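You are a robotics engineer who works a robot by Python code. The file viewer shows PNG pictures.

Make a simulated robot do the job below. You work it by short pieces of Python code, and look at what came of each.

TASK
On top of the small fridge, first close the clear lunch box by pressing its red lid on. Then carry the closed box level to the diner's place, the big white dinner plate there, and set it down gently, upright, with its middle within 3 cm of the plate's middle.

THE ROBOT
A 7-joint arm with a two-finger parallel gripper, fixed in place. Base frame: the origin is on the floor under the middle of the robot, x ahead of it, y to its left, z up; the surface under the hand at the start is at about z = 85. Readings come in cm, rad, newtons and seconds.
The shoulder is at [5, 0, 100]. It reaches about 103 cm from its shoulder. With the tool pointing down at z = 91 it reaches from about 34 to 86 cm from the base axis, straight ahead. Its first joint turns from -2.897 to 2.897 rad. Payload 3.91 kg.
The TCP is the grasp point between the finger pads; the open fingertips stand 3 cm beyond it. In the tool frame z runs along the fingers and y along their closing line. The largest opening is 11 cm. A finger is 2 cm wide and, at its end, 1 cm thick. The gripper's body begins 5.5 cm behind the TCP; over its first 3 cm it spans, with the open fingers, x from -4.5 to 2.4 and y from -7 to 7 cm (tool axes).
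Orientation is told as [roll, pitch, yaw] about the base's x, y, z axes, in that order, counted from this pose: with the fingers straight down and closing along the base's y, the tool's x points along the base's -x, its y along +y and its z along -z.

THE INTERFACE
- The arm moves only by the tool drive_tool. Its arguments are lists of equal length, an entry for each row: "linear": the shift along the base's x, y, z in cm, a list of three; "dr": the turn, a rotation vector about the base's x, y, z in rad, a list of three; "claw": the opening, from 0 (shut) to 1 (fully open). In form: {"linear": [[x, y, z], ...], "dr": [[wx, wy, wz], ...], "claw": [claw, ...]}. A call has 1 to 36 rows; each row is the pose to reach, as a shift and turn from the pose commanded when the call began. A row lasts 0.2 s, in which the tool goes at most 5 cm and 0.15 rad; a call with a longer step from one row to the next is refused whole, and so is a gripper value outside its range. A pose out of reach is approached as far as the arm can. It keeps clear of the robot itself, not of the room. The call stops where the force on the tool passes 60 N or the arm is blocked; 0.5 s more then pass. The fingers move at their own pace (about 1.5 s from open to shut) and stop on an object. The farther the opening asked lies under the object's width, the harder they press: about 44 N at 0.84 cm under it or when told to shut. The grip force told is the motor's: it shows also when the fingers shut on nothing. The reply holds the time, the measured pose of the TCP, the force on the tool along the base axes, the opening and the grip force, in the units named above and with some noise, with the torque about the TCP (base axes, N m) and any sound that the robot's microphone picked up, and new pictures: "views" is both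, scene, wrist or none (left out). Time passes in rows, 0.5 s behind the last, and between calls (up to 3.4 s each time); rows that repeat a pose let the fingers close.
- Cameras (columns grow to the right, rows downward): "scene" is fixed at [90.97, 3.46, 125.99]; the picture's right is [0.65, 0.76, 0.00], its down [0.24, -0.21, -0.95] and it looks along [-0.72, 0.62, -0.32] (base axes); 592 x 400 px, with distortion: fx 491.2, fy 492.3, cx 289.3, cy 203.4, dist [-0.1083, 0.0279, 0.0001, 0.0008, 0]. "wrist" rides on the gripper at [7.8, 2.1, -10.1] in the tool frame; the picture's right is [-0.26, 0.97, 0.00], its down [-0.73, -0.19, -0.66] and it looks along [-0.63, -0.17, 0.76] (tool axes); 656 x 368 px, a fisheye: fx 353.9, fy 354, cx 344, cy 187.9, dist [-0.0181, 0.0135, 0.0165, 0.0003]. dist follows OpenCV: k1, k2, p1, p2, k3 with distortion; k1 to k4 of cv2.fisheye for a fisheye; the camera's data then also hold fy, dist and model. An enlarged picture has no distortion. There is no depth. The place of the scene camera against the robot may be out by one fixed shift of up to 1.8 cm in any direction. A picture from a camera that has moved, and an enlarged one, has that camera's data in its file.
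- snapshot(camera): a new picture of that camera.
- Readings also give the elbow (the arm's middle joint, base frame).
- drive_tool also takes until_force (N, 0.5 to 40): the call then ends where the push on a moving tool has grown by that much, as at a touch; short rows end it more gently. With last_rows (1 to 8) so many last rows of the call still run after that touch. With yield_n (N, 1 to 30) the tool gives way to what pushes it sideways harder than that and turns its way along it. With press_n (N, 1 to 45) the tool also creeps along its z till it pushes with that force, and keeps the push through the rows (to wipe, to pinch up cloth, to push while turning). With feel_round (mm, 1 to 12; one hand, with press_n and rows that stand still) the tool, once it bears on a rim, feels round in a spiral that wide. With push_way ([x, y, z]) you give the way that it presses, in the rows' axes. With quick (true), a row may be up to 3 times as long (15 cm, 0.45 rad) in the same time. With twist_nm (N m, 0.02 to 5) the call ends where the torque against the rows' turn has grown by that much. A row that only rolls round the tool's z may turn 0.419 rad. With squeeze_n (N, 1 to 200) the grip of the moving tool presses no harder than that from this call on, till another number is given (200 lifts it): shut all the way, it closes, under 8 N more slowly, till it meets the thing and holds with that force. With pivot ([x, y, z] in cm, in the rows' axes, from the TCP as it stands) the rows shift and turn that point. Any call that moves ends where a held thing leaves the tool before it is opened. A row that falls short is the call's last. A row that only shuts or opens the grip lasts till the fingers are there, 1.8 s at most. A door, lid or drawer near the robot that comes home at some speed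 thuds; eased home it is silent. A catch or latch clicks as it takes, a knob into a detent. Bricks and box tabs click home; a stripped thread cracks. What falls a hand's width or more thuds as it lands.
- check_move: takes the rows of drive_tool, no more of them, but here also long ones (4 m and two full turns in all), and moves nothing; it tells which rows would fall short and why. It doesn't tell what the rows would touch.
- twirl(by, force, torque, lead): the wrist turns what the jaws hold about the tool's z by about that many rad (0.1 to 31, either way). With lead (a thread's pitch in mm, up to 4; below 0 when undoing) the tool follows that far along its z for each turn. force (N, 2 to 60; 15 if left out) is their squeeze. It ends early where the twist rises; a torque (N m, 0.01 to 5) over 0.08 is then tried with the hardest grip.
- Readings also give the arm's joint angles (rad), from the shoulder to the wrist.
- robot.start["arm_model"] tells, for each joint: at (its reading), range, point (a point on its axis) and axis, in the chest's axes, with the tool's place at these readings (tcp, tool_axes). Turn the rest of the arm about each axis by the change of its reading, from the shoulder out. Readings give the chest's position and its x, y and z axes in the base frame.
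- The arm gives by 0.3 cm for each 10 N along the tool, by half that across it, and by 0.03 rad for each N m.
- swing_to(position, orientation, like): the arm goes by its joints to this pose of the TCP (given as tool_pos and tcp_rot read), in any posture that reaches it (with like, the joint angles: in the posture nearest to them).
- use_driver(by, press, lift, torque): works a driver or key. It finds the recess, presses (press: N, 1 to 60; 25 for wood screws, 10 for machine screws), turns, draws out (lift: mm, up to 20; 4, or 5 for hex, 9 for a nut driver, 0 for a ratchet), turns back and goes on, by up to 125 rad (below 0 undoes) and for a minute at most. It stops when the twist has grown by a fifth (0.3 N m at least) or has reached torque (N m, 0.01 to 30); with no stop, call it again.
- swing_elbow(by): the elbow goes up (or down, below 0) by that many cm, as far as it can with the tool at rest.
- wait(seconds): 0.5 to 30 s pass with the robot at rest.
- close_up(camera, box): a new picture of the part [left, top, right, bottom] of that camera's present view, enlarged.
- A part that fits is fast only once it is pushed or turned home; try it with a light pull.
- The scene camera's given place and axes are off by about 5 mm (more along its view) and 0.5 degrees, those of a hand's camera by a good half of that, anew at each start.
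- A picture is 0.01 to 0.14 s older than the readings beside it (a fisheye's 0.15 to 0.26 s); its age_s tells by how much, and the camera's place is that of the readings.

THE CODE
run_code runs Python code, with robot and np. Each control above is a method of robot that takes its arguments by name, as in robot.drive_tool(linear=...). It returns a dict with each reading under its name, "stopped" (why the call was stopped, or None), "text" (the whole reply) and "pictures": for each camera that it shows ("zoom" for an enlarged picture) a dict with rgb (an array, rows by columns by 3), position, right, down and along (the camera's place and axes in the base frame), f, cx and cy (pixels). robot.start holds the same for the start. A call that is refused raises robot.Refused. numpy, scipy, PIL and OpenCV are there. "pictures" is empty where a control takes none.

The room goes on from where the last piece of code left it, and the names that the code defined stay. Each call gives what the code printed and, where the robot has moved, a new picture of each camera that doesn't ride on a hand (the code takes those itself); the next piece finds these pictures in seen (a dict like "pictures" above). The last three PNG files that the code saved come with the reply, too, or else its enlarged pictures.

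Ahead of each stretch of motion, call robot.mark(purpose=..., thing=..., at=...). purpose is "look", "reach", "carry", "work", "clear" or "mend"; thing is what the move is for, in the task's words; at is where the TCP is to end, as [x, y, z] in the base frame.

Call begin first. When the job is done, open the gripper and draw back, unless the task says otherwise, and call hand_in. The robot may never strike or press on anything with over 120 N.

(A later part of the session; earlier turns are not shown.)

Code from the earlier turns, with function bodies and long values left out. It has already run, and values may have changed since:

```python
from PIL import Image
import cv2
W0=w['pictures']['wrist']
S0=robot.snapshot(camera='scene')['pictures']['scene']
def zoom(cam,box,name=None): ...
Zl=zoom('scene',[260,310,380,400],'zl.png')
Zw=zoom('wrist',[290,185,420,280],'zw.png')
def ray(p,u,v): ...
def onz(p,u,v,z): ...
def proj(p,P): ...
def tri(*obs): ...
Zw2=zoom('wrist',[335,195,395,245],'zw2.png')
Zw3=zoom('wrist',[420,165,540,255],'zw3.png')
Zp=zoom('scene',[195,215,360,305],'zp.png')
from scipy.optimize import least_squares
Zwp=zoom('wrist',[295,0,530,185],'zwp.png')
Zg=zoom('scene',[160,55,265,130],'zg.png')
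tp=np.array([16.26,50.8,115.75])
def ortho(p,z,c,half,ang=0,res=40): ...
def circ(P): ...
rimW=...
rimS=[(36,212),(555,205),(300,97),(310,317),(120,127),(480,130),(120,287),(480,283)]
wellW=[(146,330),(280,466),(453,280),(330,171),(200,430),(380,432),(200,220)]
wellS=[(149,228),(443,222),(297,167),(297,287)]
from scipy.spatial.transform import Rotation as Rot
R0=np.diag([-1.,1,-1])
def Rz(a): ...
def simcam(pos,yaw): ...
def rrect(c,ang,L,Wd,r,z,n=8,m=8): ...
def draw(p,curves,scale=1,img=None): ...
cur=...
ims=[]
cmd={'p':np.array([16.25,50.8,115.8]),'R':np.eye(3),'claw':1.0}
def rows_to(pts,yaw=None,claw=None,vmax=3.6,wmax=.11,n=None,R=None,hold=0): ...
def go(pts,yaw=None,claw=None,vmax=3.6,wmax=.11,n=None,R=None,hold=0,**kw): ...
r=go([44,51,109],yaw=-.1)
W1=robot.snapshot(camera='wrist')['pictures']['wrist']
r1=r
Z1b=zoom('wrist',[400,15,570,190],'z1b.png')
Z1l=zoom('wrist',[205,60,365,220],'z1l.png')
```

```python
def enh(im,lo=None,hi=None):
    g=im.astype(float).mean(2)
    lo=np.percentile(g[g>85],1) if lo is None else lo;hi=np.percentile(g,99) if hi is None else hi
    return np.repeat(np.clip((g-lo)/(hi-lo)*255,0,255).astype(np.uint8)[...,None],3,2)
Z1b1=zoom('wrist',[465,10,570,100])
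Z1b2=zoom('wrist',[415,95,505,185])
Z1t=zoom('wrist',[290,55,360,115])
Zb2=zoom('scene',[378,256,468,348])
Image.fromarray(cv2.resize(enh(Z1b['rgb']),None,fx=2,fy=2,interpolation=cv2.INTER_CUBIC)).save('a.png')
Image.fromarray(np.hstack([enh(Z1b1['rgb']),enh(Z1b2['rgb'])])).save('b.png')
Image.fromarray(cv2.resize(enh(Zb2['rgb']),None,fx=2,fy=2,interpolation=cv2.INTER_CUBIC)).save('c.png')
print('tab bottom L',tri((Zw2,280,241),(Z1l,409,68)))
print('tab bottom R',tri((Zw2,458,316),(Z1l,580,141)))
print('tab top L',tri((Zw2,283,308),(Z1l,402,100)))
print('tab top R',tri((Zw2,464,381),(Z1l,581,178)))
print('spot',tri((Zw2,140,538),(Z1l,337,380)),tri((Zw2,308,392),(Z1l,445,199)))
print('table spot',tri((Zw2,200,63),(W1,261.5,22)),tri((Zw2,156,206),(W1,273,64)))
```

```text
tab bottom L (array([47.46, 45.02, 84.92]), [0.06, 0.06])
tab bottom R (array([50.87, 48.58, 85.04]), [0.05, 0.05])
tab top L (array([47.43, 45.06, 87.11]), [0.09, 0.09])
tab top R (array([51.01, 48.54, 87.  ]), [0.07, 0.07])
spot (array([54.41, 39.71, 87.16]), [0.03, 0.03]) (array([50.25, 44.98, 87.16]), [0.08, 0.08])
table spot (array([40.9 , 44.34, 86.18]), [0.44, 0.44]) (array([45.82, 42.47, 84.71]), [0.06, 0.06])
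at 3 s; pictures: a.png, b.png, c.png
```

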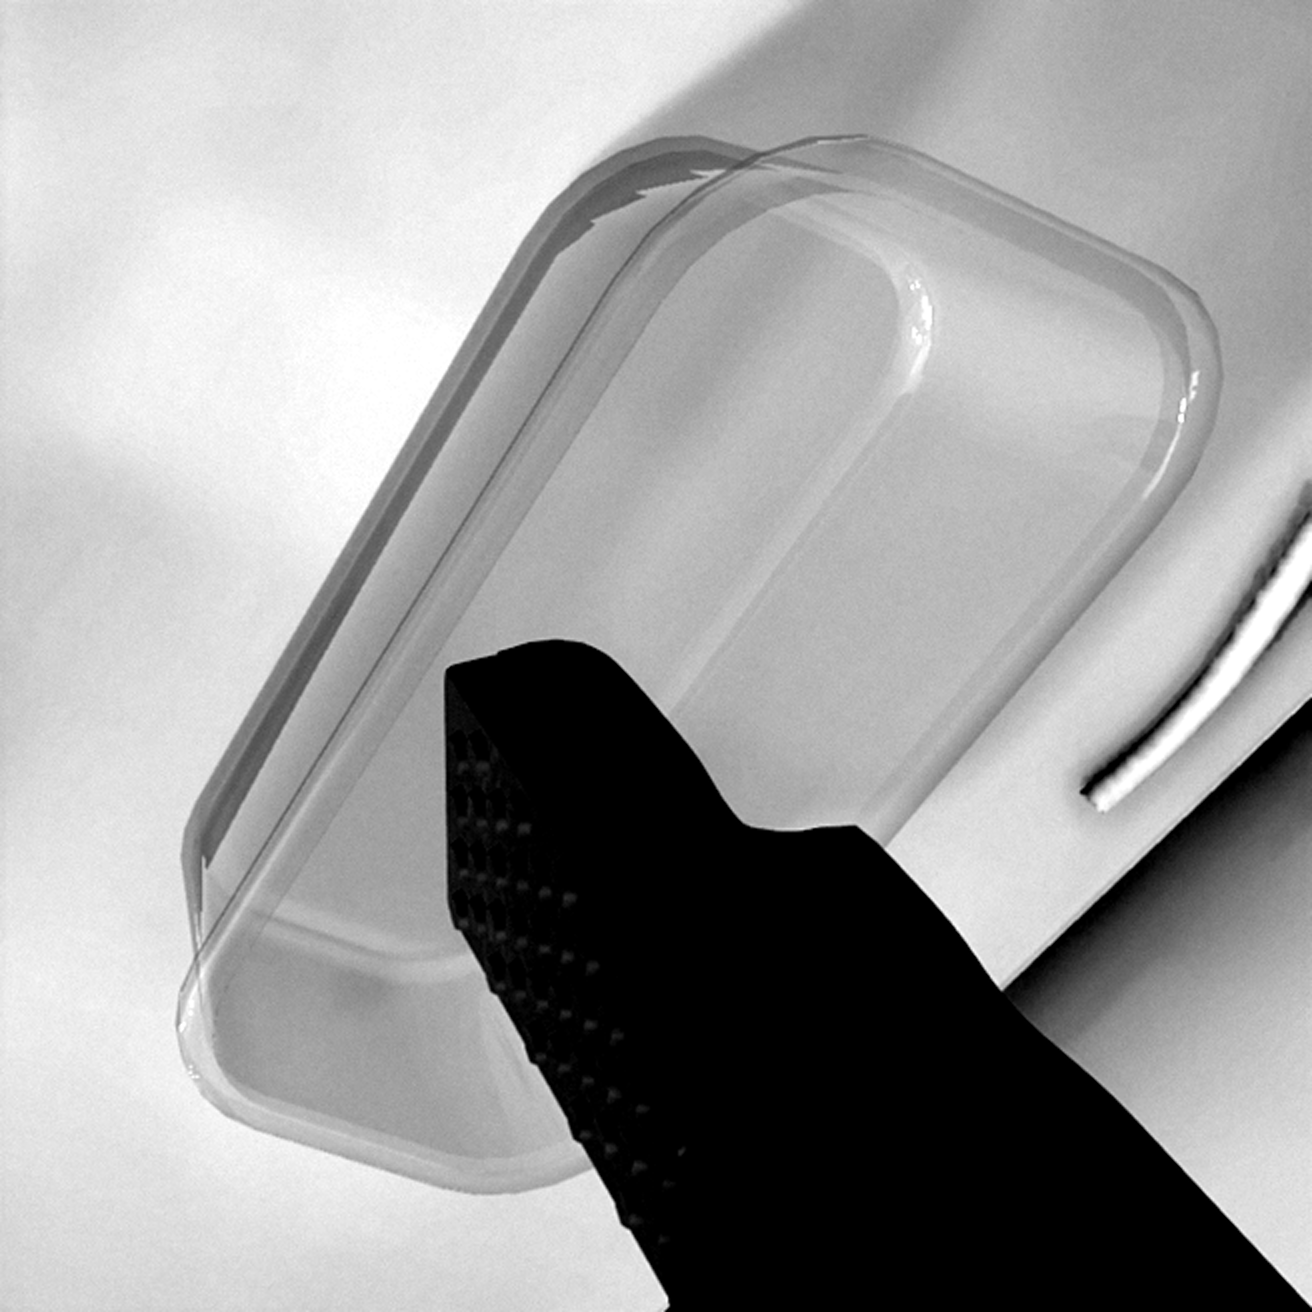

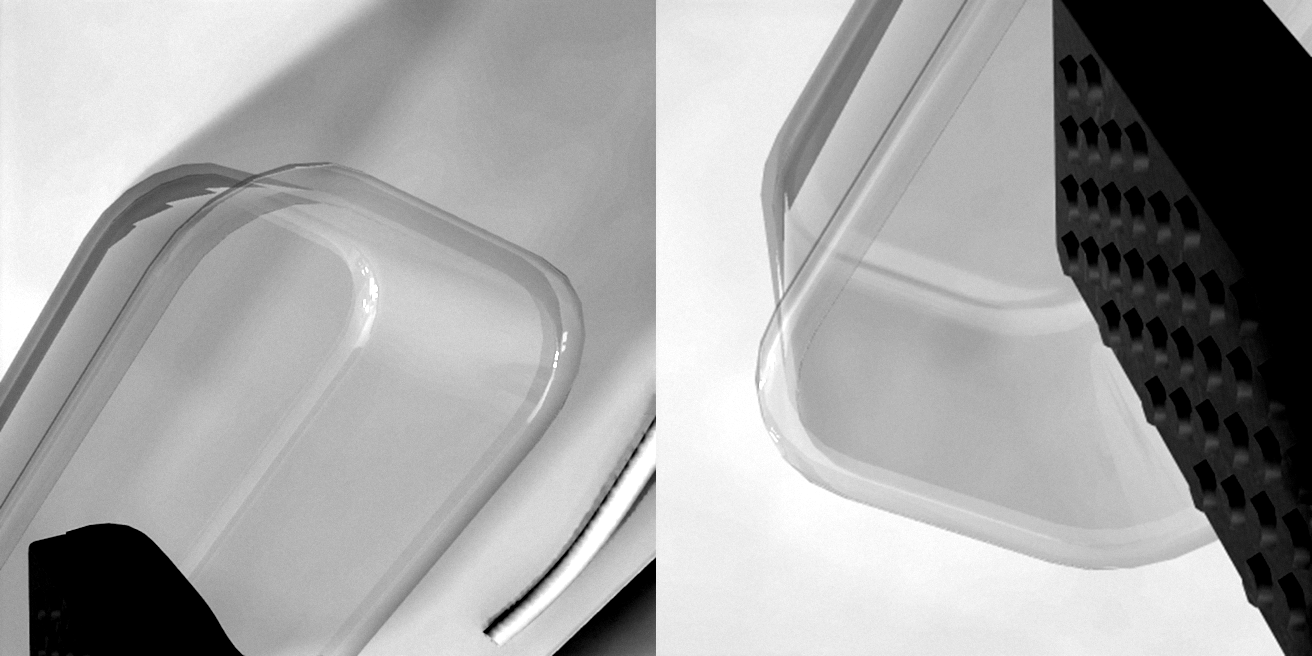

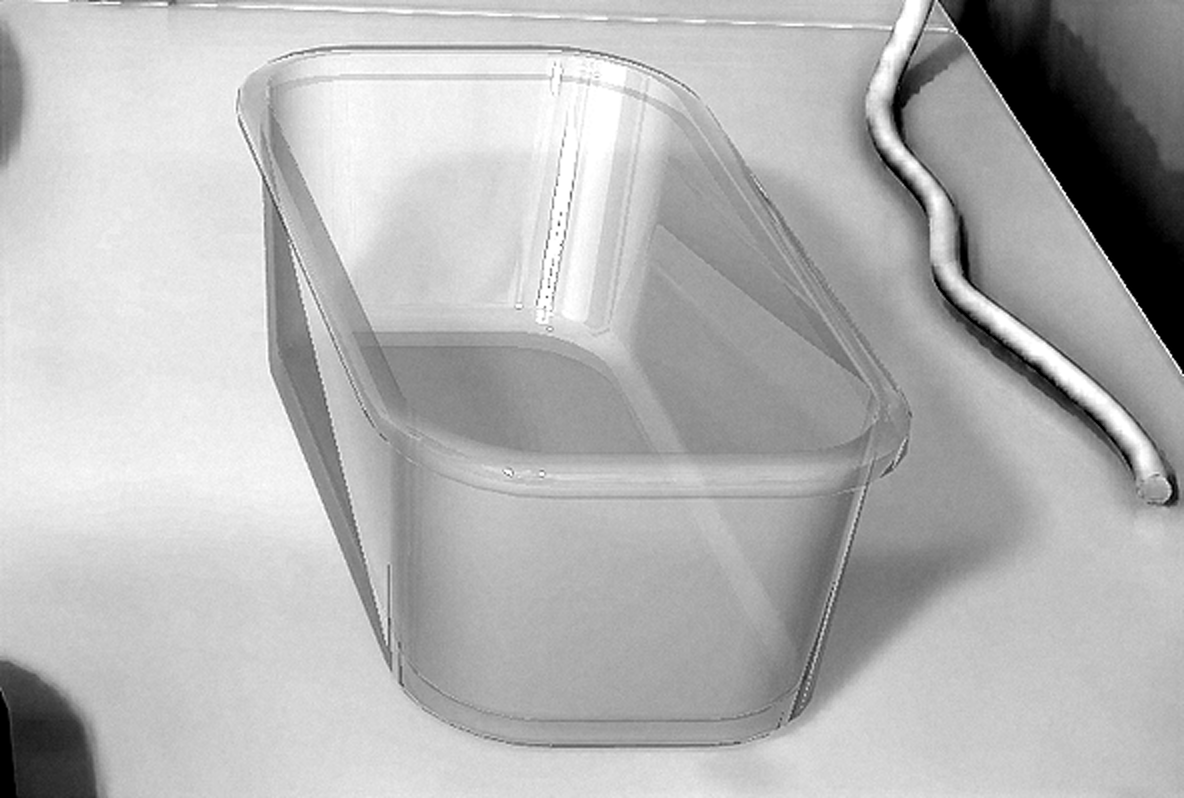

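```python
def sdf(X,c,ang,L,Wd,r):
    q=(X[:2]-np.array(c))@Rz(ang)[:2,:2]
    a=np.abs(q)-[L/2-r,Wd/2-r]
    m=np.maximum(a,0)
    if m.any(): n=m/np.linalg.norm(m);s=np.linalg.norm(m)-r
    else: n=np.eye(2)[np.argmax(a)];s=a.max()-r
    return s,Rz(ang)[:2,:2]@(n*np.sign(q))
def sil(p,uv,c,ang,L,Wd,r,z,rho,off=0):
    out=[]
    for u,v in uv:
        o,d=ray(p,u,v);o=o+off;X=o+d*(z-o[2])/d[2]
        s,n=sdf(X,c,ang,L-2*rho,Wd-2*rho,r-rho)
        out.append(s*abs(d[2])/np.hypot(d[2],d[:2]@n)-rho)
    return np.array(out)
h=lambda L:[((u+.5)/2-.5,(v+.5)/2-.5) for u,v in L]
bW=h([(620,272),(560,365),(450,543),(330,735),(220,918),(660,222),(740,167),(810,140),(865,136),(920,155),(1040,210),(1150,262),(1198,292),(1218,340),(1221,385),(1200,460),(1160,525),(1040,665),(890,843),(180,995),(178,1030),(185,1070),(215,1108),(260,1131),(350,1160),(440,1187),(490,1193),(540,1187),(590,1171)])
bS=h([(350,45),(450,45),(550,46),(238,100),(250,72),(290,52),(620,56),(680,82),(705,108),(260,178),(310,285),(365,405),(750,170),(830,290),(900,395),(911,420),(540,497),(650,498),(780,497)])
botW=h([(200,800),(300,628),(420,420),(530,235),(580,178),(640,143),(695,136),(183,850)])
botS=h([(272,375),(330,520),(385,660),(420,708),(480,735),(560,746),(720,745),(780,730)])
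Image.fromarray(cv2.resize(enh(Zw3['rgb']),None,fx=2,fy=2,interpolation=cv2.INTER_CUBIC)).save('a.png')
pairs=[((Zl,243,238),(Z1l,337,380)),((Zl,277,112),(Z1l,445,199)),((Zb2,577.5,244),(Z1b,546.5,401))]
def f(x):
    c=x[:2];ang,L,Wd,r,z=x[2:7];off=x[7:10];Lb,Wb,rb=x[10:13]
    res=[sil(Z1b,bW,c,ang,L,Wd,r,z,.22),sil(Zb2,bS,c,ang,L,Wd,r,z,.22,off),sil(Z1b,botW,c,ang,Lb,Wb,rb,85.3,.3),sil(Zb2,botS,c,ang,Lb,Wb,rb,85.3,.3,off),off*.03]
    for a,b in pairs:
        o1,d1=ray(*a);o2,d2=ray(*b);n=np.cross(d1,d2);res.append([.5*(o1+off-o2)@n/np.linalg.norm(n)])
    return np.concatenate(res)
s=least_squares(f,[54.7,62,-.7,16.3,8.7,2.5,91,.6,.6,0,14,7,2]);print(s.x,np.degrees(s.x[2]),s.fun.std());print(s.fun)
bx=s.x
```

```text
[54.65 62.85 -0.7  16.51  9.25  2.72 90.67  1.72  0.06  0.62 14.74  7.34
  2.28] -40.1688791793032 0.02848701461304067
[ 0.    0.02  0.03  0.06  0.03  0.03 -0.01  0.01  0.01 -0.05 -0.03 -0.03
  0.02  0.    0.01  0.02  0.03  0.02  0.02  0.01 -0.03 -0.   -0.01 -0.01
  0.01 -0.01 -0.03 -0.02  0.03  0.05  0.04  0.02 -0.08 -0.    0.04  0.03
 -0.01 -0.05  0.04 -0.03 -0.08  0.   -0.01 -0.02 -0.02  0.03  0.05  0.04
 -0.01 -0.01 -0.   -0.03 -0.01  0.02 -0.   -0.01  0.02  0.01  0.02  0.02
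 -0.01  0.    0.   -0.01  0.05  0.    0.02 -0.   -0.03  0.02]
at 3 s; pictures: a.png
```

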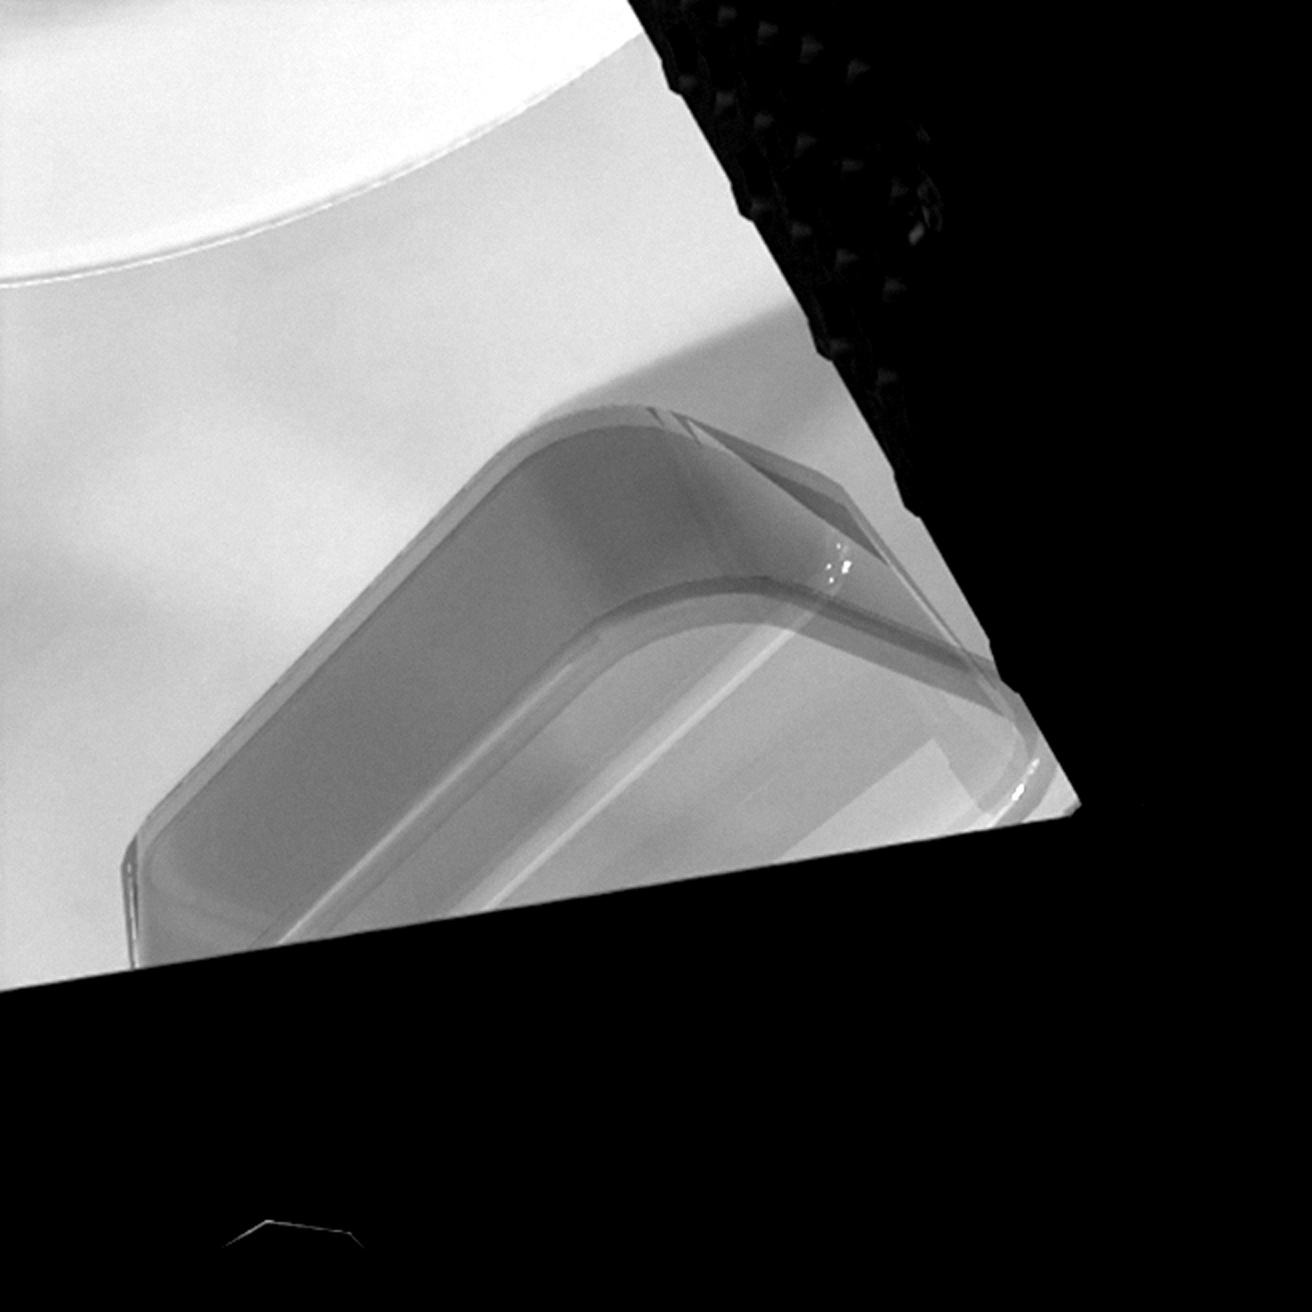

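```python
bW0=h([(620,604),(700,581),(765,576),(850,604),(940,640)]);botW0=h([(150,815),(300,665),(450,510),(520,440),(620,405),(740,438),(815,470)])
def f2(x):
    c=x[:2];ang,L,Wd,r,z=x[2:7];Lb,Wb,rb=x[10:13]
    return np.r_[f(x),sil(Zw3,bW0,c,ang,L,Wd,r,z,.22),sil(Zw3,botW0,c,ang,Lb,Wb,rb,85.3,.3)]
s=least_squares(f2,bx);print(s.x,np.degrees(s.x[2]),s.fun.std(),s.fun[-12:]);bx=s.x
def redmask(p):
    im=cv2.GaussianBlur(p['rgb'].astype(np.float32),(0,0),.8)
    m=((im[...,0]-im[...,1])/(im[...,0]+im[...,1]+1)>.17).astype(np.uint8)
    n,lab,st,_=cv2.connectedComponentsWithStats(m);return (lab==1+np.argmax(st[1:,4])).astype(np.uint8)
def redcont(p,step=12,dark=62):
    m=redmask(p);c=max(cv2.findContours(m,cv2.RETR_EXTERNAL,cv2.CHAIN_APPROX_NONE)[0],key=len)[:,0]
    g=p['rgb'].astype(float).mean(2);H,Wd=m.shape;out=[]
    md=cv2.dilate(m,np.ones((5,5)))
    for u,v in c[::step]:
        if u<6 or v<6 or u>Wd-7 or v>H-7: continue
        w=g[v-6:v+7,u-6:u+7][md[v-6:v+7,u-6:u+7]==0]
        if len(w) and np.percentile(w,20)>dark: out.append((u,v))
    return np.array(out,float)
from scipy.spatial import ConvexHull
def lidpts(L,Wd,r,hs,rho,top=0):
    P=[rrect((0,0),0,L,Wd,r,top-hs,10,0)]
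    for a in np.linspace(0,np.pi/2,5):
        i=rho*(1-np.cos(a));P.append(rrect((0,0),0,L-2*i,Wd-2*i,r-i,top-rho+rho*np.sin(a),10,0))
    return np.vstack(P)
def hullres(p,P,uv):
    q=proj(p,P);E=ConvexHull(q).equations
    d=(uv@E[:,:2].T+E[:,2]).max(1)+.5
    return d*((P.mean(0)-p['position'])@p['along'])/p['f']
views=[(Z1l,redcont(Z1l)),(Zw,redcont(Zw))]
cS=redcont(Zl)
def fl(x):
    P=lidpts(*x[4:9])@Rz(x[3]).T+x[:3]
    return np.concatenate([hullres(p,P,uv) for p,uv in views]+[hullres(Zl,P-x[9:12],cS),.05*(x[9:12]-bx[7:10])])
s=least_squares(fl,[55.2,40.6,87.7,-.785,17,9.6,2.9,1.5,.5,*bx[7:10]],loss='cauchy',f_scale=.03);print(s.x,np.degrees(s.x[3]),np.median(abs(s.fun)));lx=s.x
```

```text
[54.63 62.84 -0.7  16.49  9.24  2.7  90.7   1.64  0.14  0.6  14.55  7.28
  2.15] -40.21986867533174 0.030479487424029773 [ 0.05 -0.01  0.02 -0.02 -0.02  0.05 -0.03 -0.04 -0.04 -0.05 -0.02 -0.03]
[55.26 40.77 87.32 -0.78 17.23  9.81  3.12  1.53 -0.02  1.66  0.07  0.53] -44.96961390962019 0.011108043754820801
at 3 s; pictures: none, as the robot has not moved
```

```python
robot.mark(purpose='reach',thing='red lid',at=[55.3,40.8,88.5])
r2=go([52.2,43.8,100],yaw=-.785)
W2=robot.snapshot(camera='wrist')['pictures']['wrist']
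Z2l=zoom('wrist',[255,0,450,225])
Z2f1=zoom('wrist',[135,135,255,290]);Z2f2=zoom('wrist',[455,75,600,235])
Image.fromarray(draw(Z2l,[rrect(lx[:2],lx[3],lx[4],lx[5],lx[6],lx[2])],2)).save('a.png')
Image.fromarray(np.hstack([np.clip(Z2f1['rgb']*2.,0,255),np.clip(Z2f2['rgb']*2.,0,255)]).astype(np.uint8)).save('b.png')
Image.fromarray(draw(W2,[rrect(bx[:2],*bx[2:7])],2)).save('c.png')
```

```text
time: 5.3
tool_pos: [52.21, 43.92, 100.03]
tcp_rot: [0.0, -0.001, -0.784]
force: [0.7, 0.2, 0.0]
wrist_torque: [0.02, -0.01, 0.0]
gripper_width: 11.01
grip_force: 0.0
joint angles: [-0.918, 0.59, -0.253, 1.405, 0.152, 1.166, 1.431]
elbow: [21.81, 20.39, 132.81]
joints allow a turn about the tool's z of: [2.094, -5.061]
chest position: [-0.0, 0.05, 99.98]
chest axes: [[1.0, 0.0004, -0.0001], [-0.0004, 1.0, -0.0001], [0.0001, 0.0001, 1.0]]
at 5 s; pictures: scene, a.png, b.png, c.png
```

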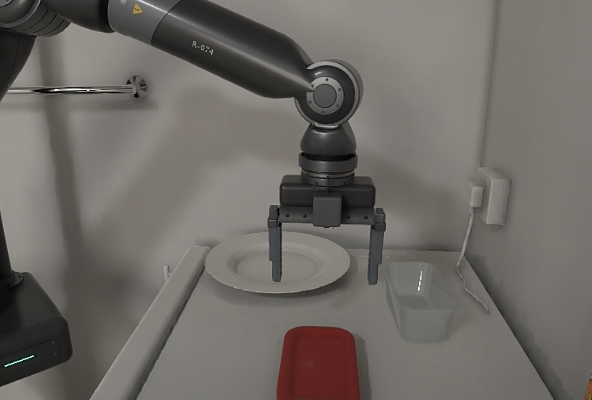

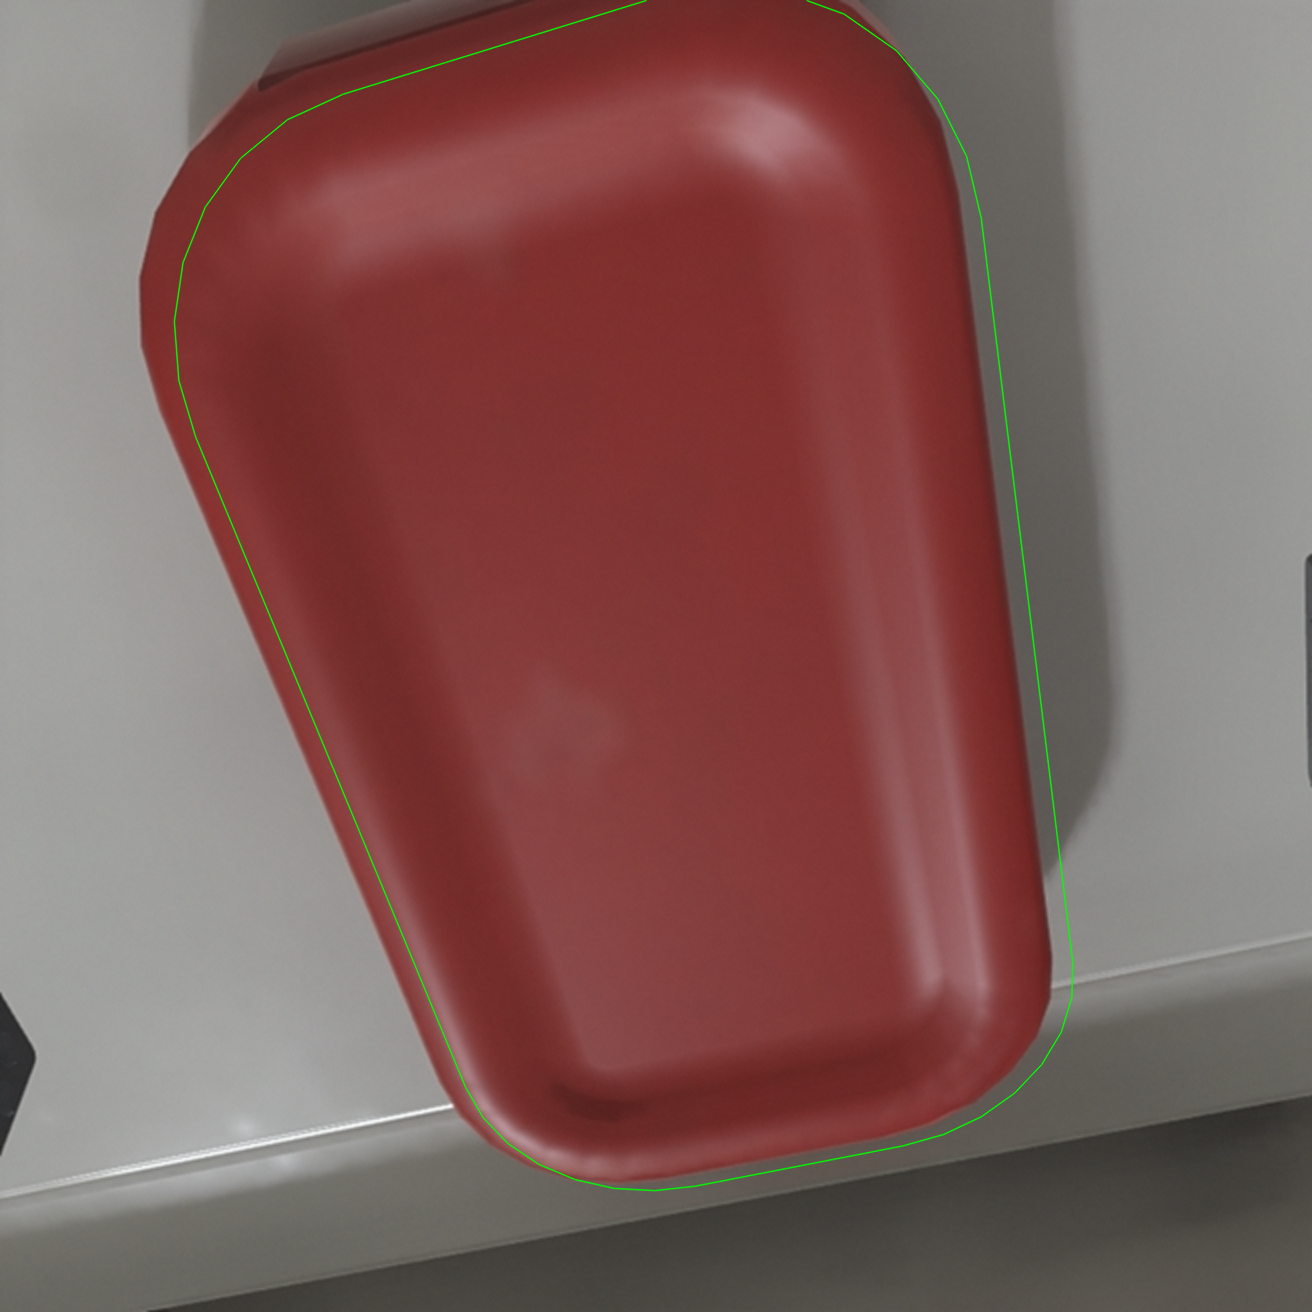

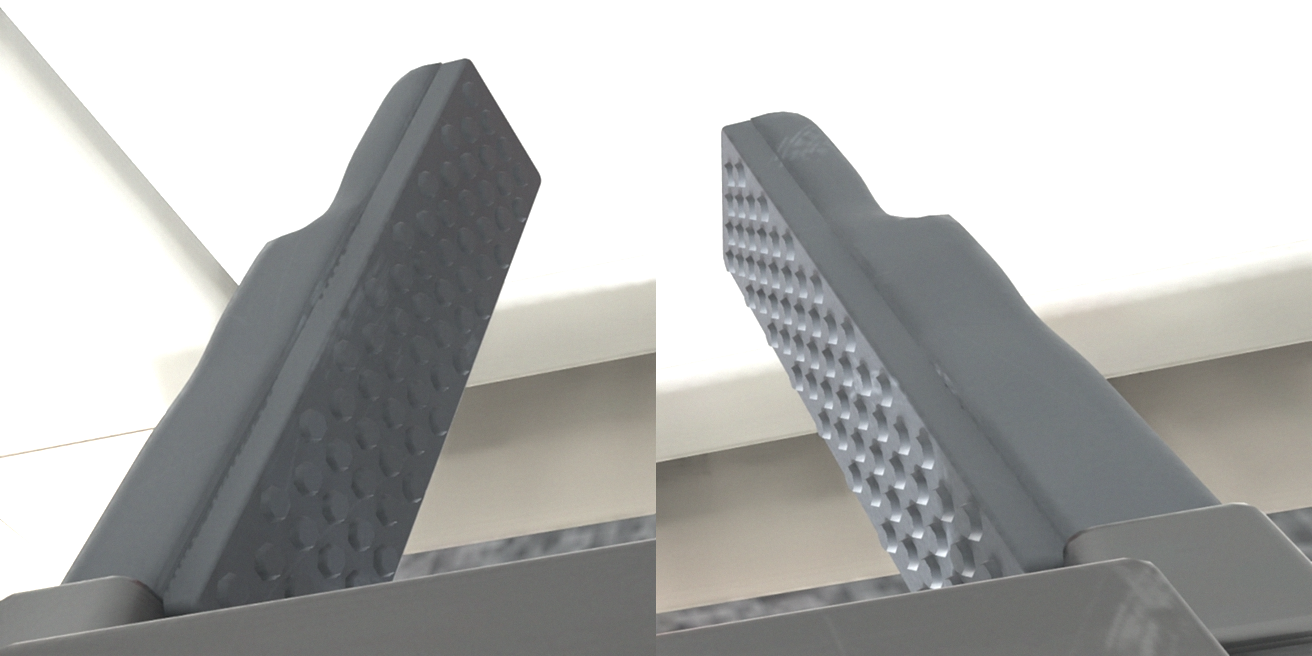

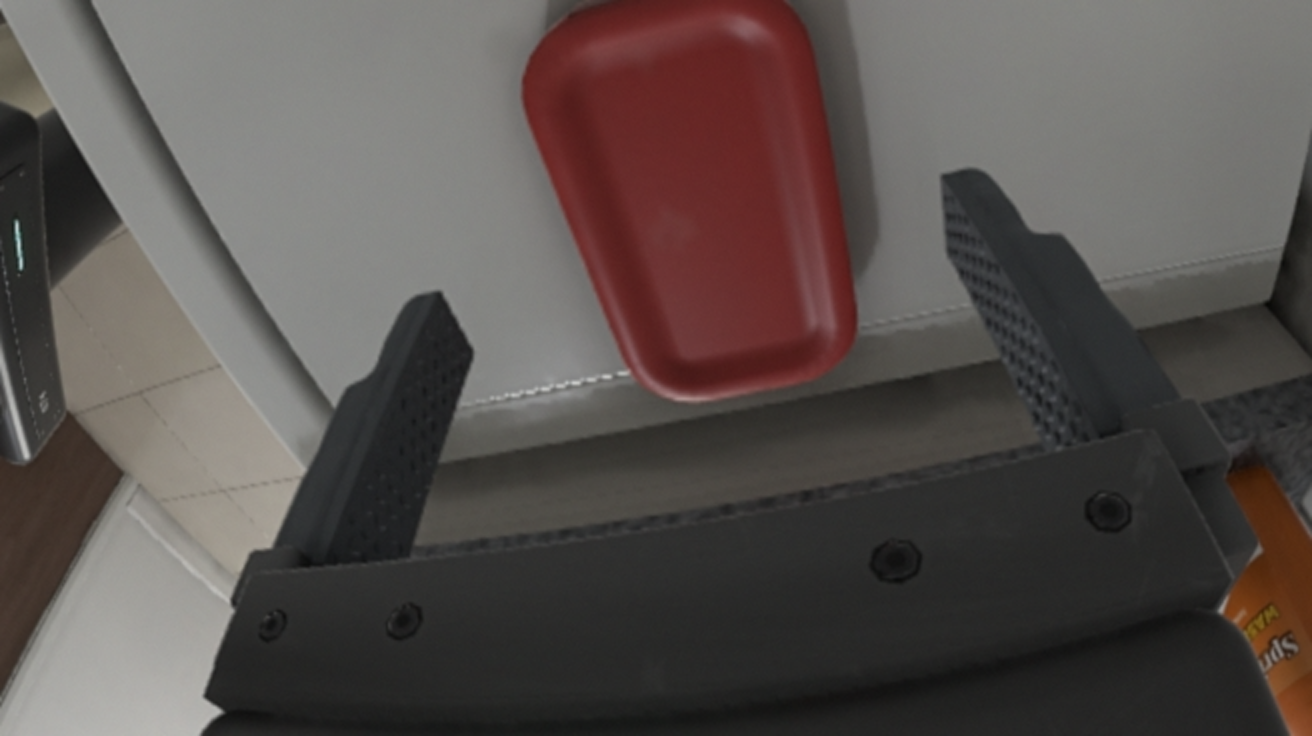

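```python
def toolT(r): return np.array(r['tool_pos'],float),Rot.from_euler('xyz',r['tcp_rot']).as_matrix()@R0
for r_,p in ((robot.start,W0),(r1,W1),(r2,W2),(r2,Z2l)):
    t,R=toolT(r_);print(R.T@(p['position']-t),np.round(R.T@p['right'],4).tolist(),np.round(R.T@p['along'],4).tolist(),p['position'])
t,R=toolT(r2)
for p,y in((Z2f1,-5.5),(Z2f2,5.5)):
    print(p['f'],proj(p,[t+R@[x,y,z] for x in(1,-1) for z in(3,-2)]).round(0).tolist())
Zg2=zoom('scene',[255,195,400,295])
print(Zg2['f'],proj(Zg2,[t+R@[x,y,3]-bx[7:10] for y in(-5.5,5.5) for x in(1,-1)]).round(0).tolist())
Image.fromarray(cv2.resize(np.clip(Zg2['rgb']*1.5,0,255).astype(np.uint8),None,fx=2,fy=2,interpolation=cv2.INTER_CUBIC)).save('a.png')
Image.fromarray(cv2.resize(np.clip(Zg['rgb']*1.5,0,255).astype(np.uint8),None,fx=2,fy=2,interpolation=cv2.INTER_CUBIC)).save('b.png')
ims=[draw(p,[np.array([t+R@[x,y,z] for x,z in((1,3),(-1,3),(-1,-4),(1,-4))])],img=np.clip(p['rgb']*2.,0,255).astype(np.uint8)) for p,y in((Z2f1,-5.5),(Z2f2,5.5))]
Image.fromarray(np.hstack(ims)).save('c.png')
```

```text
[  7.91   2.13 -10.19] [-0.2575, 0.9663, -0.0003] [-0.6337, -0.1686, 0.7549] [  8.36  52.92 125.95]
[  7.92   2.35 -10.16] [-0.2571, 0.9663, 0.0009] [-0.6339, -0.1693, 0.7547] [ 36.33  53.97 119.06]
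[  8.01   2.16 -10.07] [-0.26, 0.9655, 0.0006] [-0.6315, -0.1705, 0.7564] [ 48.06  51.11 110.09]
[  8.01   2.16 -10.07] [-0.26, 0.9655, 0.0006] [-0.6315, -0.1705, 0.7564] [ 48.06  51.11 110.09]
1280.2 [[482.0, 62.0], [336.0, 365.0], [556.0, 185.0], [445.0, 494.0]]
1090.9 [[46.0, 137.0], [198.0, 372.0], [50.0, 270.0], [186.0, 524.0]]
1946.8 [[104.0, 320.0], [98.0, 348.0], [438.0, 331.0], [442.0, 359.0]]
at 5 s; pictures: a.png, b.png, c.png
```

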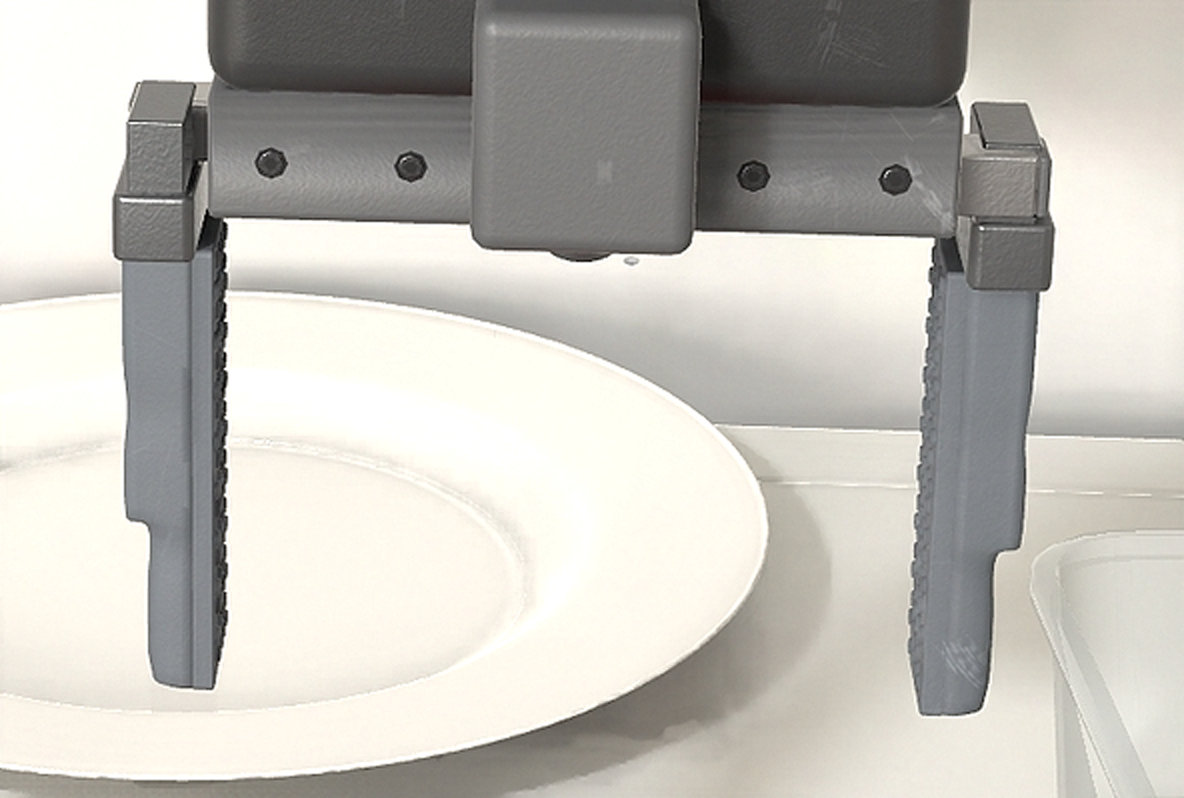

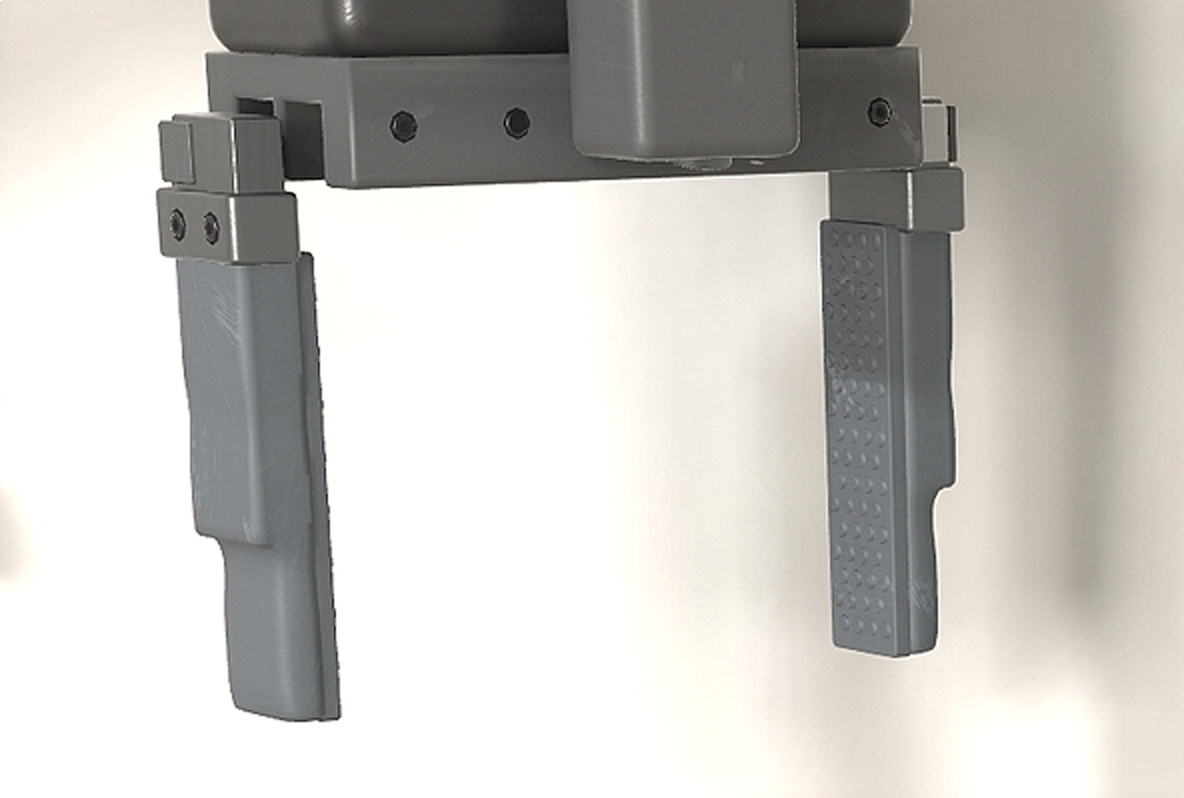

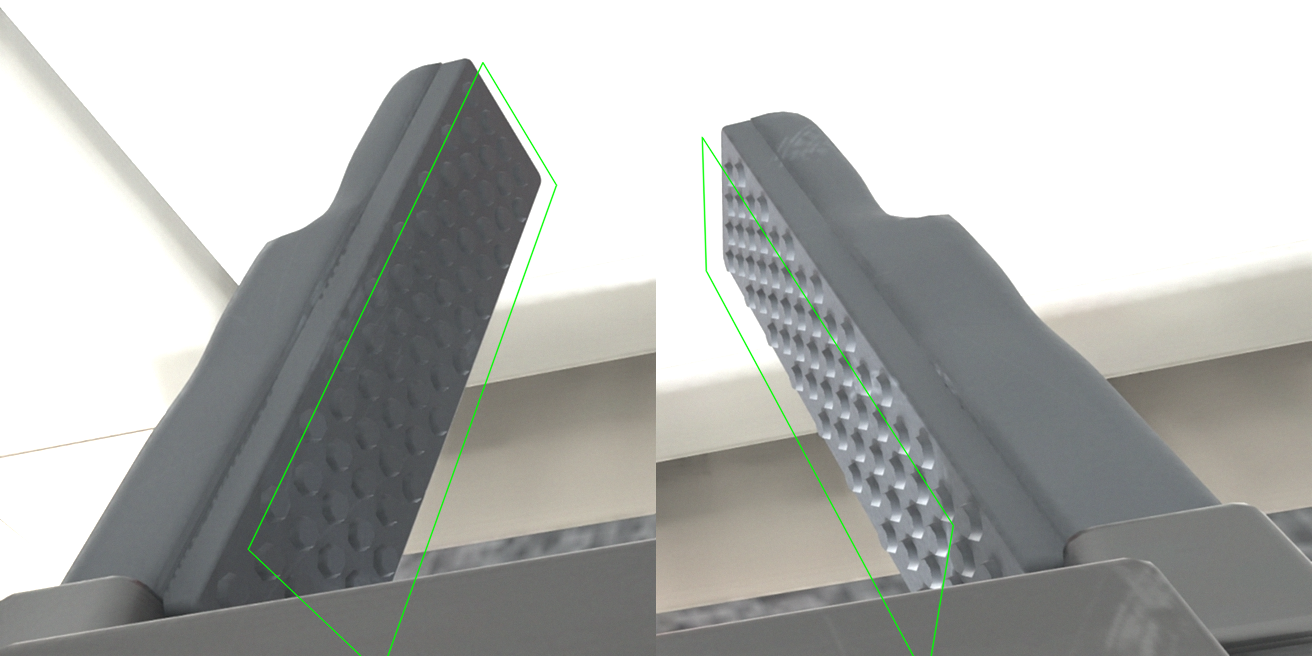

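```python
def camR(p): 
    M=np.stack([p['right'],p['down'],p['along']],1);U,_,V=np.linalg.svd(M);return U@V
Rm=Rot.from_matrix([toolT(r_)[1].T@camR(p) for r_,p in ((robot.start,W0),(r1,W1),(r2,W2))]).mean().as_matrix()
tm=np.array([7.85,2.14,-10.12])
def toolavg(r_,p):
    t,R=toolT(r_);R2=camR(p)@Rm.T;t2=p['position']-R2@tm
    return (t+t2)/2,Rot.from_matrix([R,R2]).mean().as_matrix()
poses=[toolavg(robot.start,W0),toolavg(r1,W1),toolavg(r2,W2)]
for t,R in poses: print(t,Rot.from_matrix(R@R0).as_euler('xyz')*1000)
rv=lambda v:Rot.from_rotvec(v).as_matrix()
def setcam(p,t,R):
    q=dict(p);q['position']=t;q['right'],q['down'],q['along']=R.T;return q
class Par:
    def __init__(s): s.n={};s.x=[];s.sg=[]
    def add(s,k,v,sg):
        v=np.atleast_1d(np.array(v,float));s.n[k]=slice(len(s.x),len(s.x)+len(v));s.x+=list(v);s.sg+=list(np.broadcast_to(sg,v.shape))
    def get(s,x): return {k:x[v] for k,v in s.n.items()}
P_=Par()
P_.add('m',np.zeros(6),[.3]*3+[.005]*3);P_.add('s',np.zeros(6),[1.2]*3+[.009]*3)
for i in range(3):P_.add('p%d'%i,np.zeros(6),[.06]*3+[.0012]*3)
P_.add('pad',[1,5.53,3],[.05,.04,.08])
P_.add('lid',[55.2,40.7,87.5,-.785,17.2,9.8,3,1.5,.3],[5,5,5,1,5,5,5,1,.15])
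P_.add('box',[54.6,62.8,-.7,16.5,9.2,2.7,90.7,14.6,7.3,2.2],5);P_.add('zt',85,.3)
P_.add('tab',[8.7,2.48,2.1],[.3,.3,.3])
def tool(v,i):
    t,R=poses[i];e=v['p%d'%i];return t+e[:3],rv(e[3:])@R
def wc(v,i,p):
    t,R=tool(v,i);return setcam(p,t+R@(tm+v['m'][:3]),R@rv(v['m'][3:])@Rm)
def sc(v,p): return setcam(p,S0['position']+v['s'][:3],rv(v['s'][3:])@camR(S0))
def ptres(p,X,uv):
    X=np.atleast_2d(X);return ((proj(p,X)-np.array(uv))*(((X-p['position'])@p['along'])/p['f'])[:,None]).ravel()
def lineres(p,A,B,uv):
    a,b=proj(p,[A,B]);n=np.array([a[1]-b[1],b[0]-a[0]]);n/=np.linalg.norm(n)
    return (np.array(uv)-a)@n*((B-p['position'])@p['along'])/p['f']
def notab(p,uv):
    X=np.array([onz(p,u,v,86) for u,v in uv]);q=(X[:,:2]-lx[:2])@Rz(lx[3])[:2,:2]
    return uv[~((q[:,0]<-6)&(abs(q[:,1])<3.3))]
lv=[(0,Zw,notab(Zw,redcont(Zw,20))),(1,Z1l,notab(Z1l,redcont(Z1l,20))),(2,Z2l,notab(Z2l,redcont(Z2l,20)))]
cS=redcont(Zl,25)
def parts(v):
    o={}
    a,b,c=v['pad'];t,R=tool(v,2);T=lambda *x:t+R@np.array(x)
    p1,p2=wc(v,2,Z2f1),wc(v,2,Z2f2)
    o['fw']=np.r_[ptres(p1,[T(a,-b,c),T(-a,-b,c)],[(469,57),(542,180)]),ptres(p2,[T(a,b,c),T(-a,b,c)],[(65,127),(67,263)]),
      lineres(p1,T(-a,-b,c),T(-a,-b,-3),[(394,580)]),lineres(p2,T(-a,b,c),T(-a,b,-3),[(258,590)]),lineres(p2,T(a,b,c),T(a,b,-3),[(370,572)])]/.025
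    fs=[ptres(sc(v,Zg2),[T(-a,-b,c),T(-a,b,c)],h([(214,689),(919,714)]))]
    t,R=tool(v,0)
    fs.append(ptres(sc(v,Zg),[T(a,b,c),T(-a,b,c),T(-a,-b,c)],h([(833,645),(897,657),(340,719)])))
    o['fs']=np.concatenate(fs)/.04
    l=v['lid'];P=lidpts(*l[4:9])@Rz(l[3]).T+l[:3]
    for i,p,uv in lv:o['lid%d'%i]=hullres(wc(v,i,p),P,uv)/.06
    o['lidS']=hullres(sc(v,Zl),P,cS)/.06
    ta=v['tab'];zt=v['zt'][0]
    TP=np.array([[-ta[0],-ta[1],zt],[-ta[0],ta[1],zt],[-ta[0],-ta[1],zt+ta[2]],[-ta[0],ta[1],zt+ta[2]]])@Rz(l[3]).T+[l[0],l[1],0]
    o['tab']=np.r_[ptres(wc(v,0,Zw2),TP,[(280,241),(458,316),(283,308),(464,381)]),ptres(wc(v,1,Z1l),TP,[(409,68),(580,141),(402,100),(581,178)]),ptres(wc(v,2,Z2l),TP[[0,2]],h([(281,43),(259,80)]))]/.05
    B=v['box'];c2=B[:2];rim=(c2,*B[2:7],.22);bot=(c2,B[2],*B[7:10],zt+.3,.3)
    o['b1']=np.r_[sil(wc(v,1,Z1b),bW,*rim),sil(wc(v,1,Z1b),botW,*bot)]/.05
    o['b0']=np.r_[sil(wc(v,0,Zw3),bW0,*rim),sil(wc(v,0,Zw3),botW0,*bot)]/.06
    o['bS']=np.r_[sil(sc(v,Zb2),bS,*rim),sil(sc(v,Zb2),botS,*bot)]/.06
    return o
def solve(partsf,x0=None):
    xp=np.array(P_.x);sg=np.array(P_.sg)
    F=lambda x:np.concatenate(list(partsf(P_.get(x)).values())+[(x-xp)/sg])
    xs=xp.copy()
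    if x0 is not None: xs[:len(x0)]=x0
    s=least_squares(F,xs,x_scale=np.minimum(sg,.3),loss='soft_l1',f_scale=2,max_nfev=25)
    v=P_.get(s.x);sd=P_.get(np.sqrt(np.diag(np.linalg.inv(s.jac.T@s.jac))))
    for k in v:print(k,np.round(v[k],3).tolist(),'+-',np.round(sd[k],3).tolist()[:4])
    print({k:round(float(np.sqrt((r**2).mean())),2) for k,r in partsf(v).items()})
    return s.x,v
X,V=solve(parts)
```

```text
[ 16.24  50.8  115.79] [0.25 0.61 1.37]
[ 43.94  50.97 108.91] [ -1.37   1.59 -96.44]
[ 52.15  43.99 100.  ] [   0.12   -0.2  -784.93]
m [-0.066, -0.09, 0.262, 0.0, 0.002, -0.002] +- [0.036, 0.029, 0.093, 0.002]
s [0.995, 0.095, 0.137, 0.003, -0.0, -0.001] +- [0.184, 0.188, 0.203, 0.002]
p0 [0.04, 0.006, -0.043, -0.0, -0.0, -0.001] +- [0.062, 0.052, 0.054, 0.001]
p1 [-0.205, 0.008, 0.041, -0.0, 0.0, -0.0] +- [0.065, 0.044, 0.047, 0.001]
p2 [0.075, -0.015, 0.003, -0.0, -0.0, 0.001] +- [0.069, 0.048, 0.047, 0.001]
pad [0.976, 5.587, 2.983] +- [0.012, 0.021, 0.076]
lid [54.892, 40.717, 87.427, -0.786, 17.02, 9.776, 3.039, 1.545, 0.123] +- [0.084, 0.06, 0.136, 0.002]
box [54.288, 62.614, -0.703, 16.38, 9.196, 2.708, 90.608, 14.55, 7.245, 2.18] +- [0.087, 0.075, 0.003, 0.061]
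zt [84.968] +- [0.111]
tab [8.522, 2.455, 2.093] +- [0.039, 0.019, 0.056]
{'fw': 0.54, 'fs': 0.5, 'lid0': 0.35, 'lid1': 0.27, 'lid2': 0.26, 'lidS': 0.22, 'tab': 0.51, 'b1': 0.44, 'b0': 0.58, 'bS': 0.68}
at 5 s; pictures: none, as the robot has not moved
```

```python
robot.mark(purpose='reach',thing='red lid',at=[54.9,40.7,88.6])
r3=go([[54.9,40.7,96],[54.9,40.7,94],[54.9,40.7,88.6]],yaw=-.786,vmax=2.4)
W3=robot.snapshot(camera='wrist')['pictures']['wrist']
Z3s=zoom('scene',[250,300,400,400],'b.png')
Image.fromarray(draw(W3,[],2)).save('a.png')
```

```text
time: 7.1
tool_pos: [54.95, 40.81, 88.82]
tcp_rot: [0.0, -0.003, -0.784]
force: [0.6, -0.4, 0.1]
wrist_torque: [0.02, 0.01, -0.01]
gripper_width: 11.01
grip_force: 0.1
joint angles: [-0.843, 0.703, -0.234, 1.515, 0.183, 0.946, 1.34]
elbow: [25.67, 21.56, 129.76]
joints allow a turn about the tool's z of: [2.094, -5.061]
chest position: [-0.0, 0.05, 99.98]
chest axes: [[1.0, 0.0004, -0.0001], [-0.0004, 1.0, -0.0001], [0.0001, 0.0001, 1.0]]
at 7 s; pictures: scene, b.png, a.png
```

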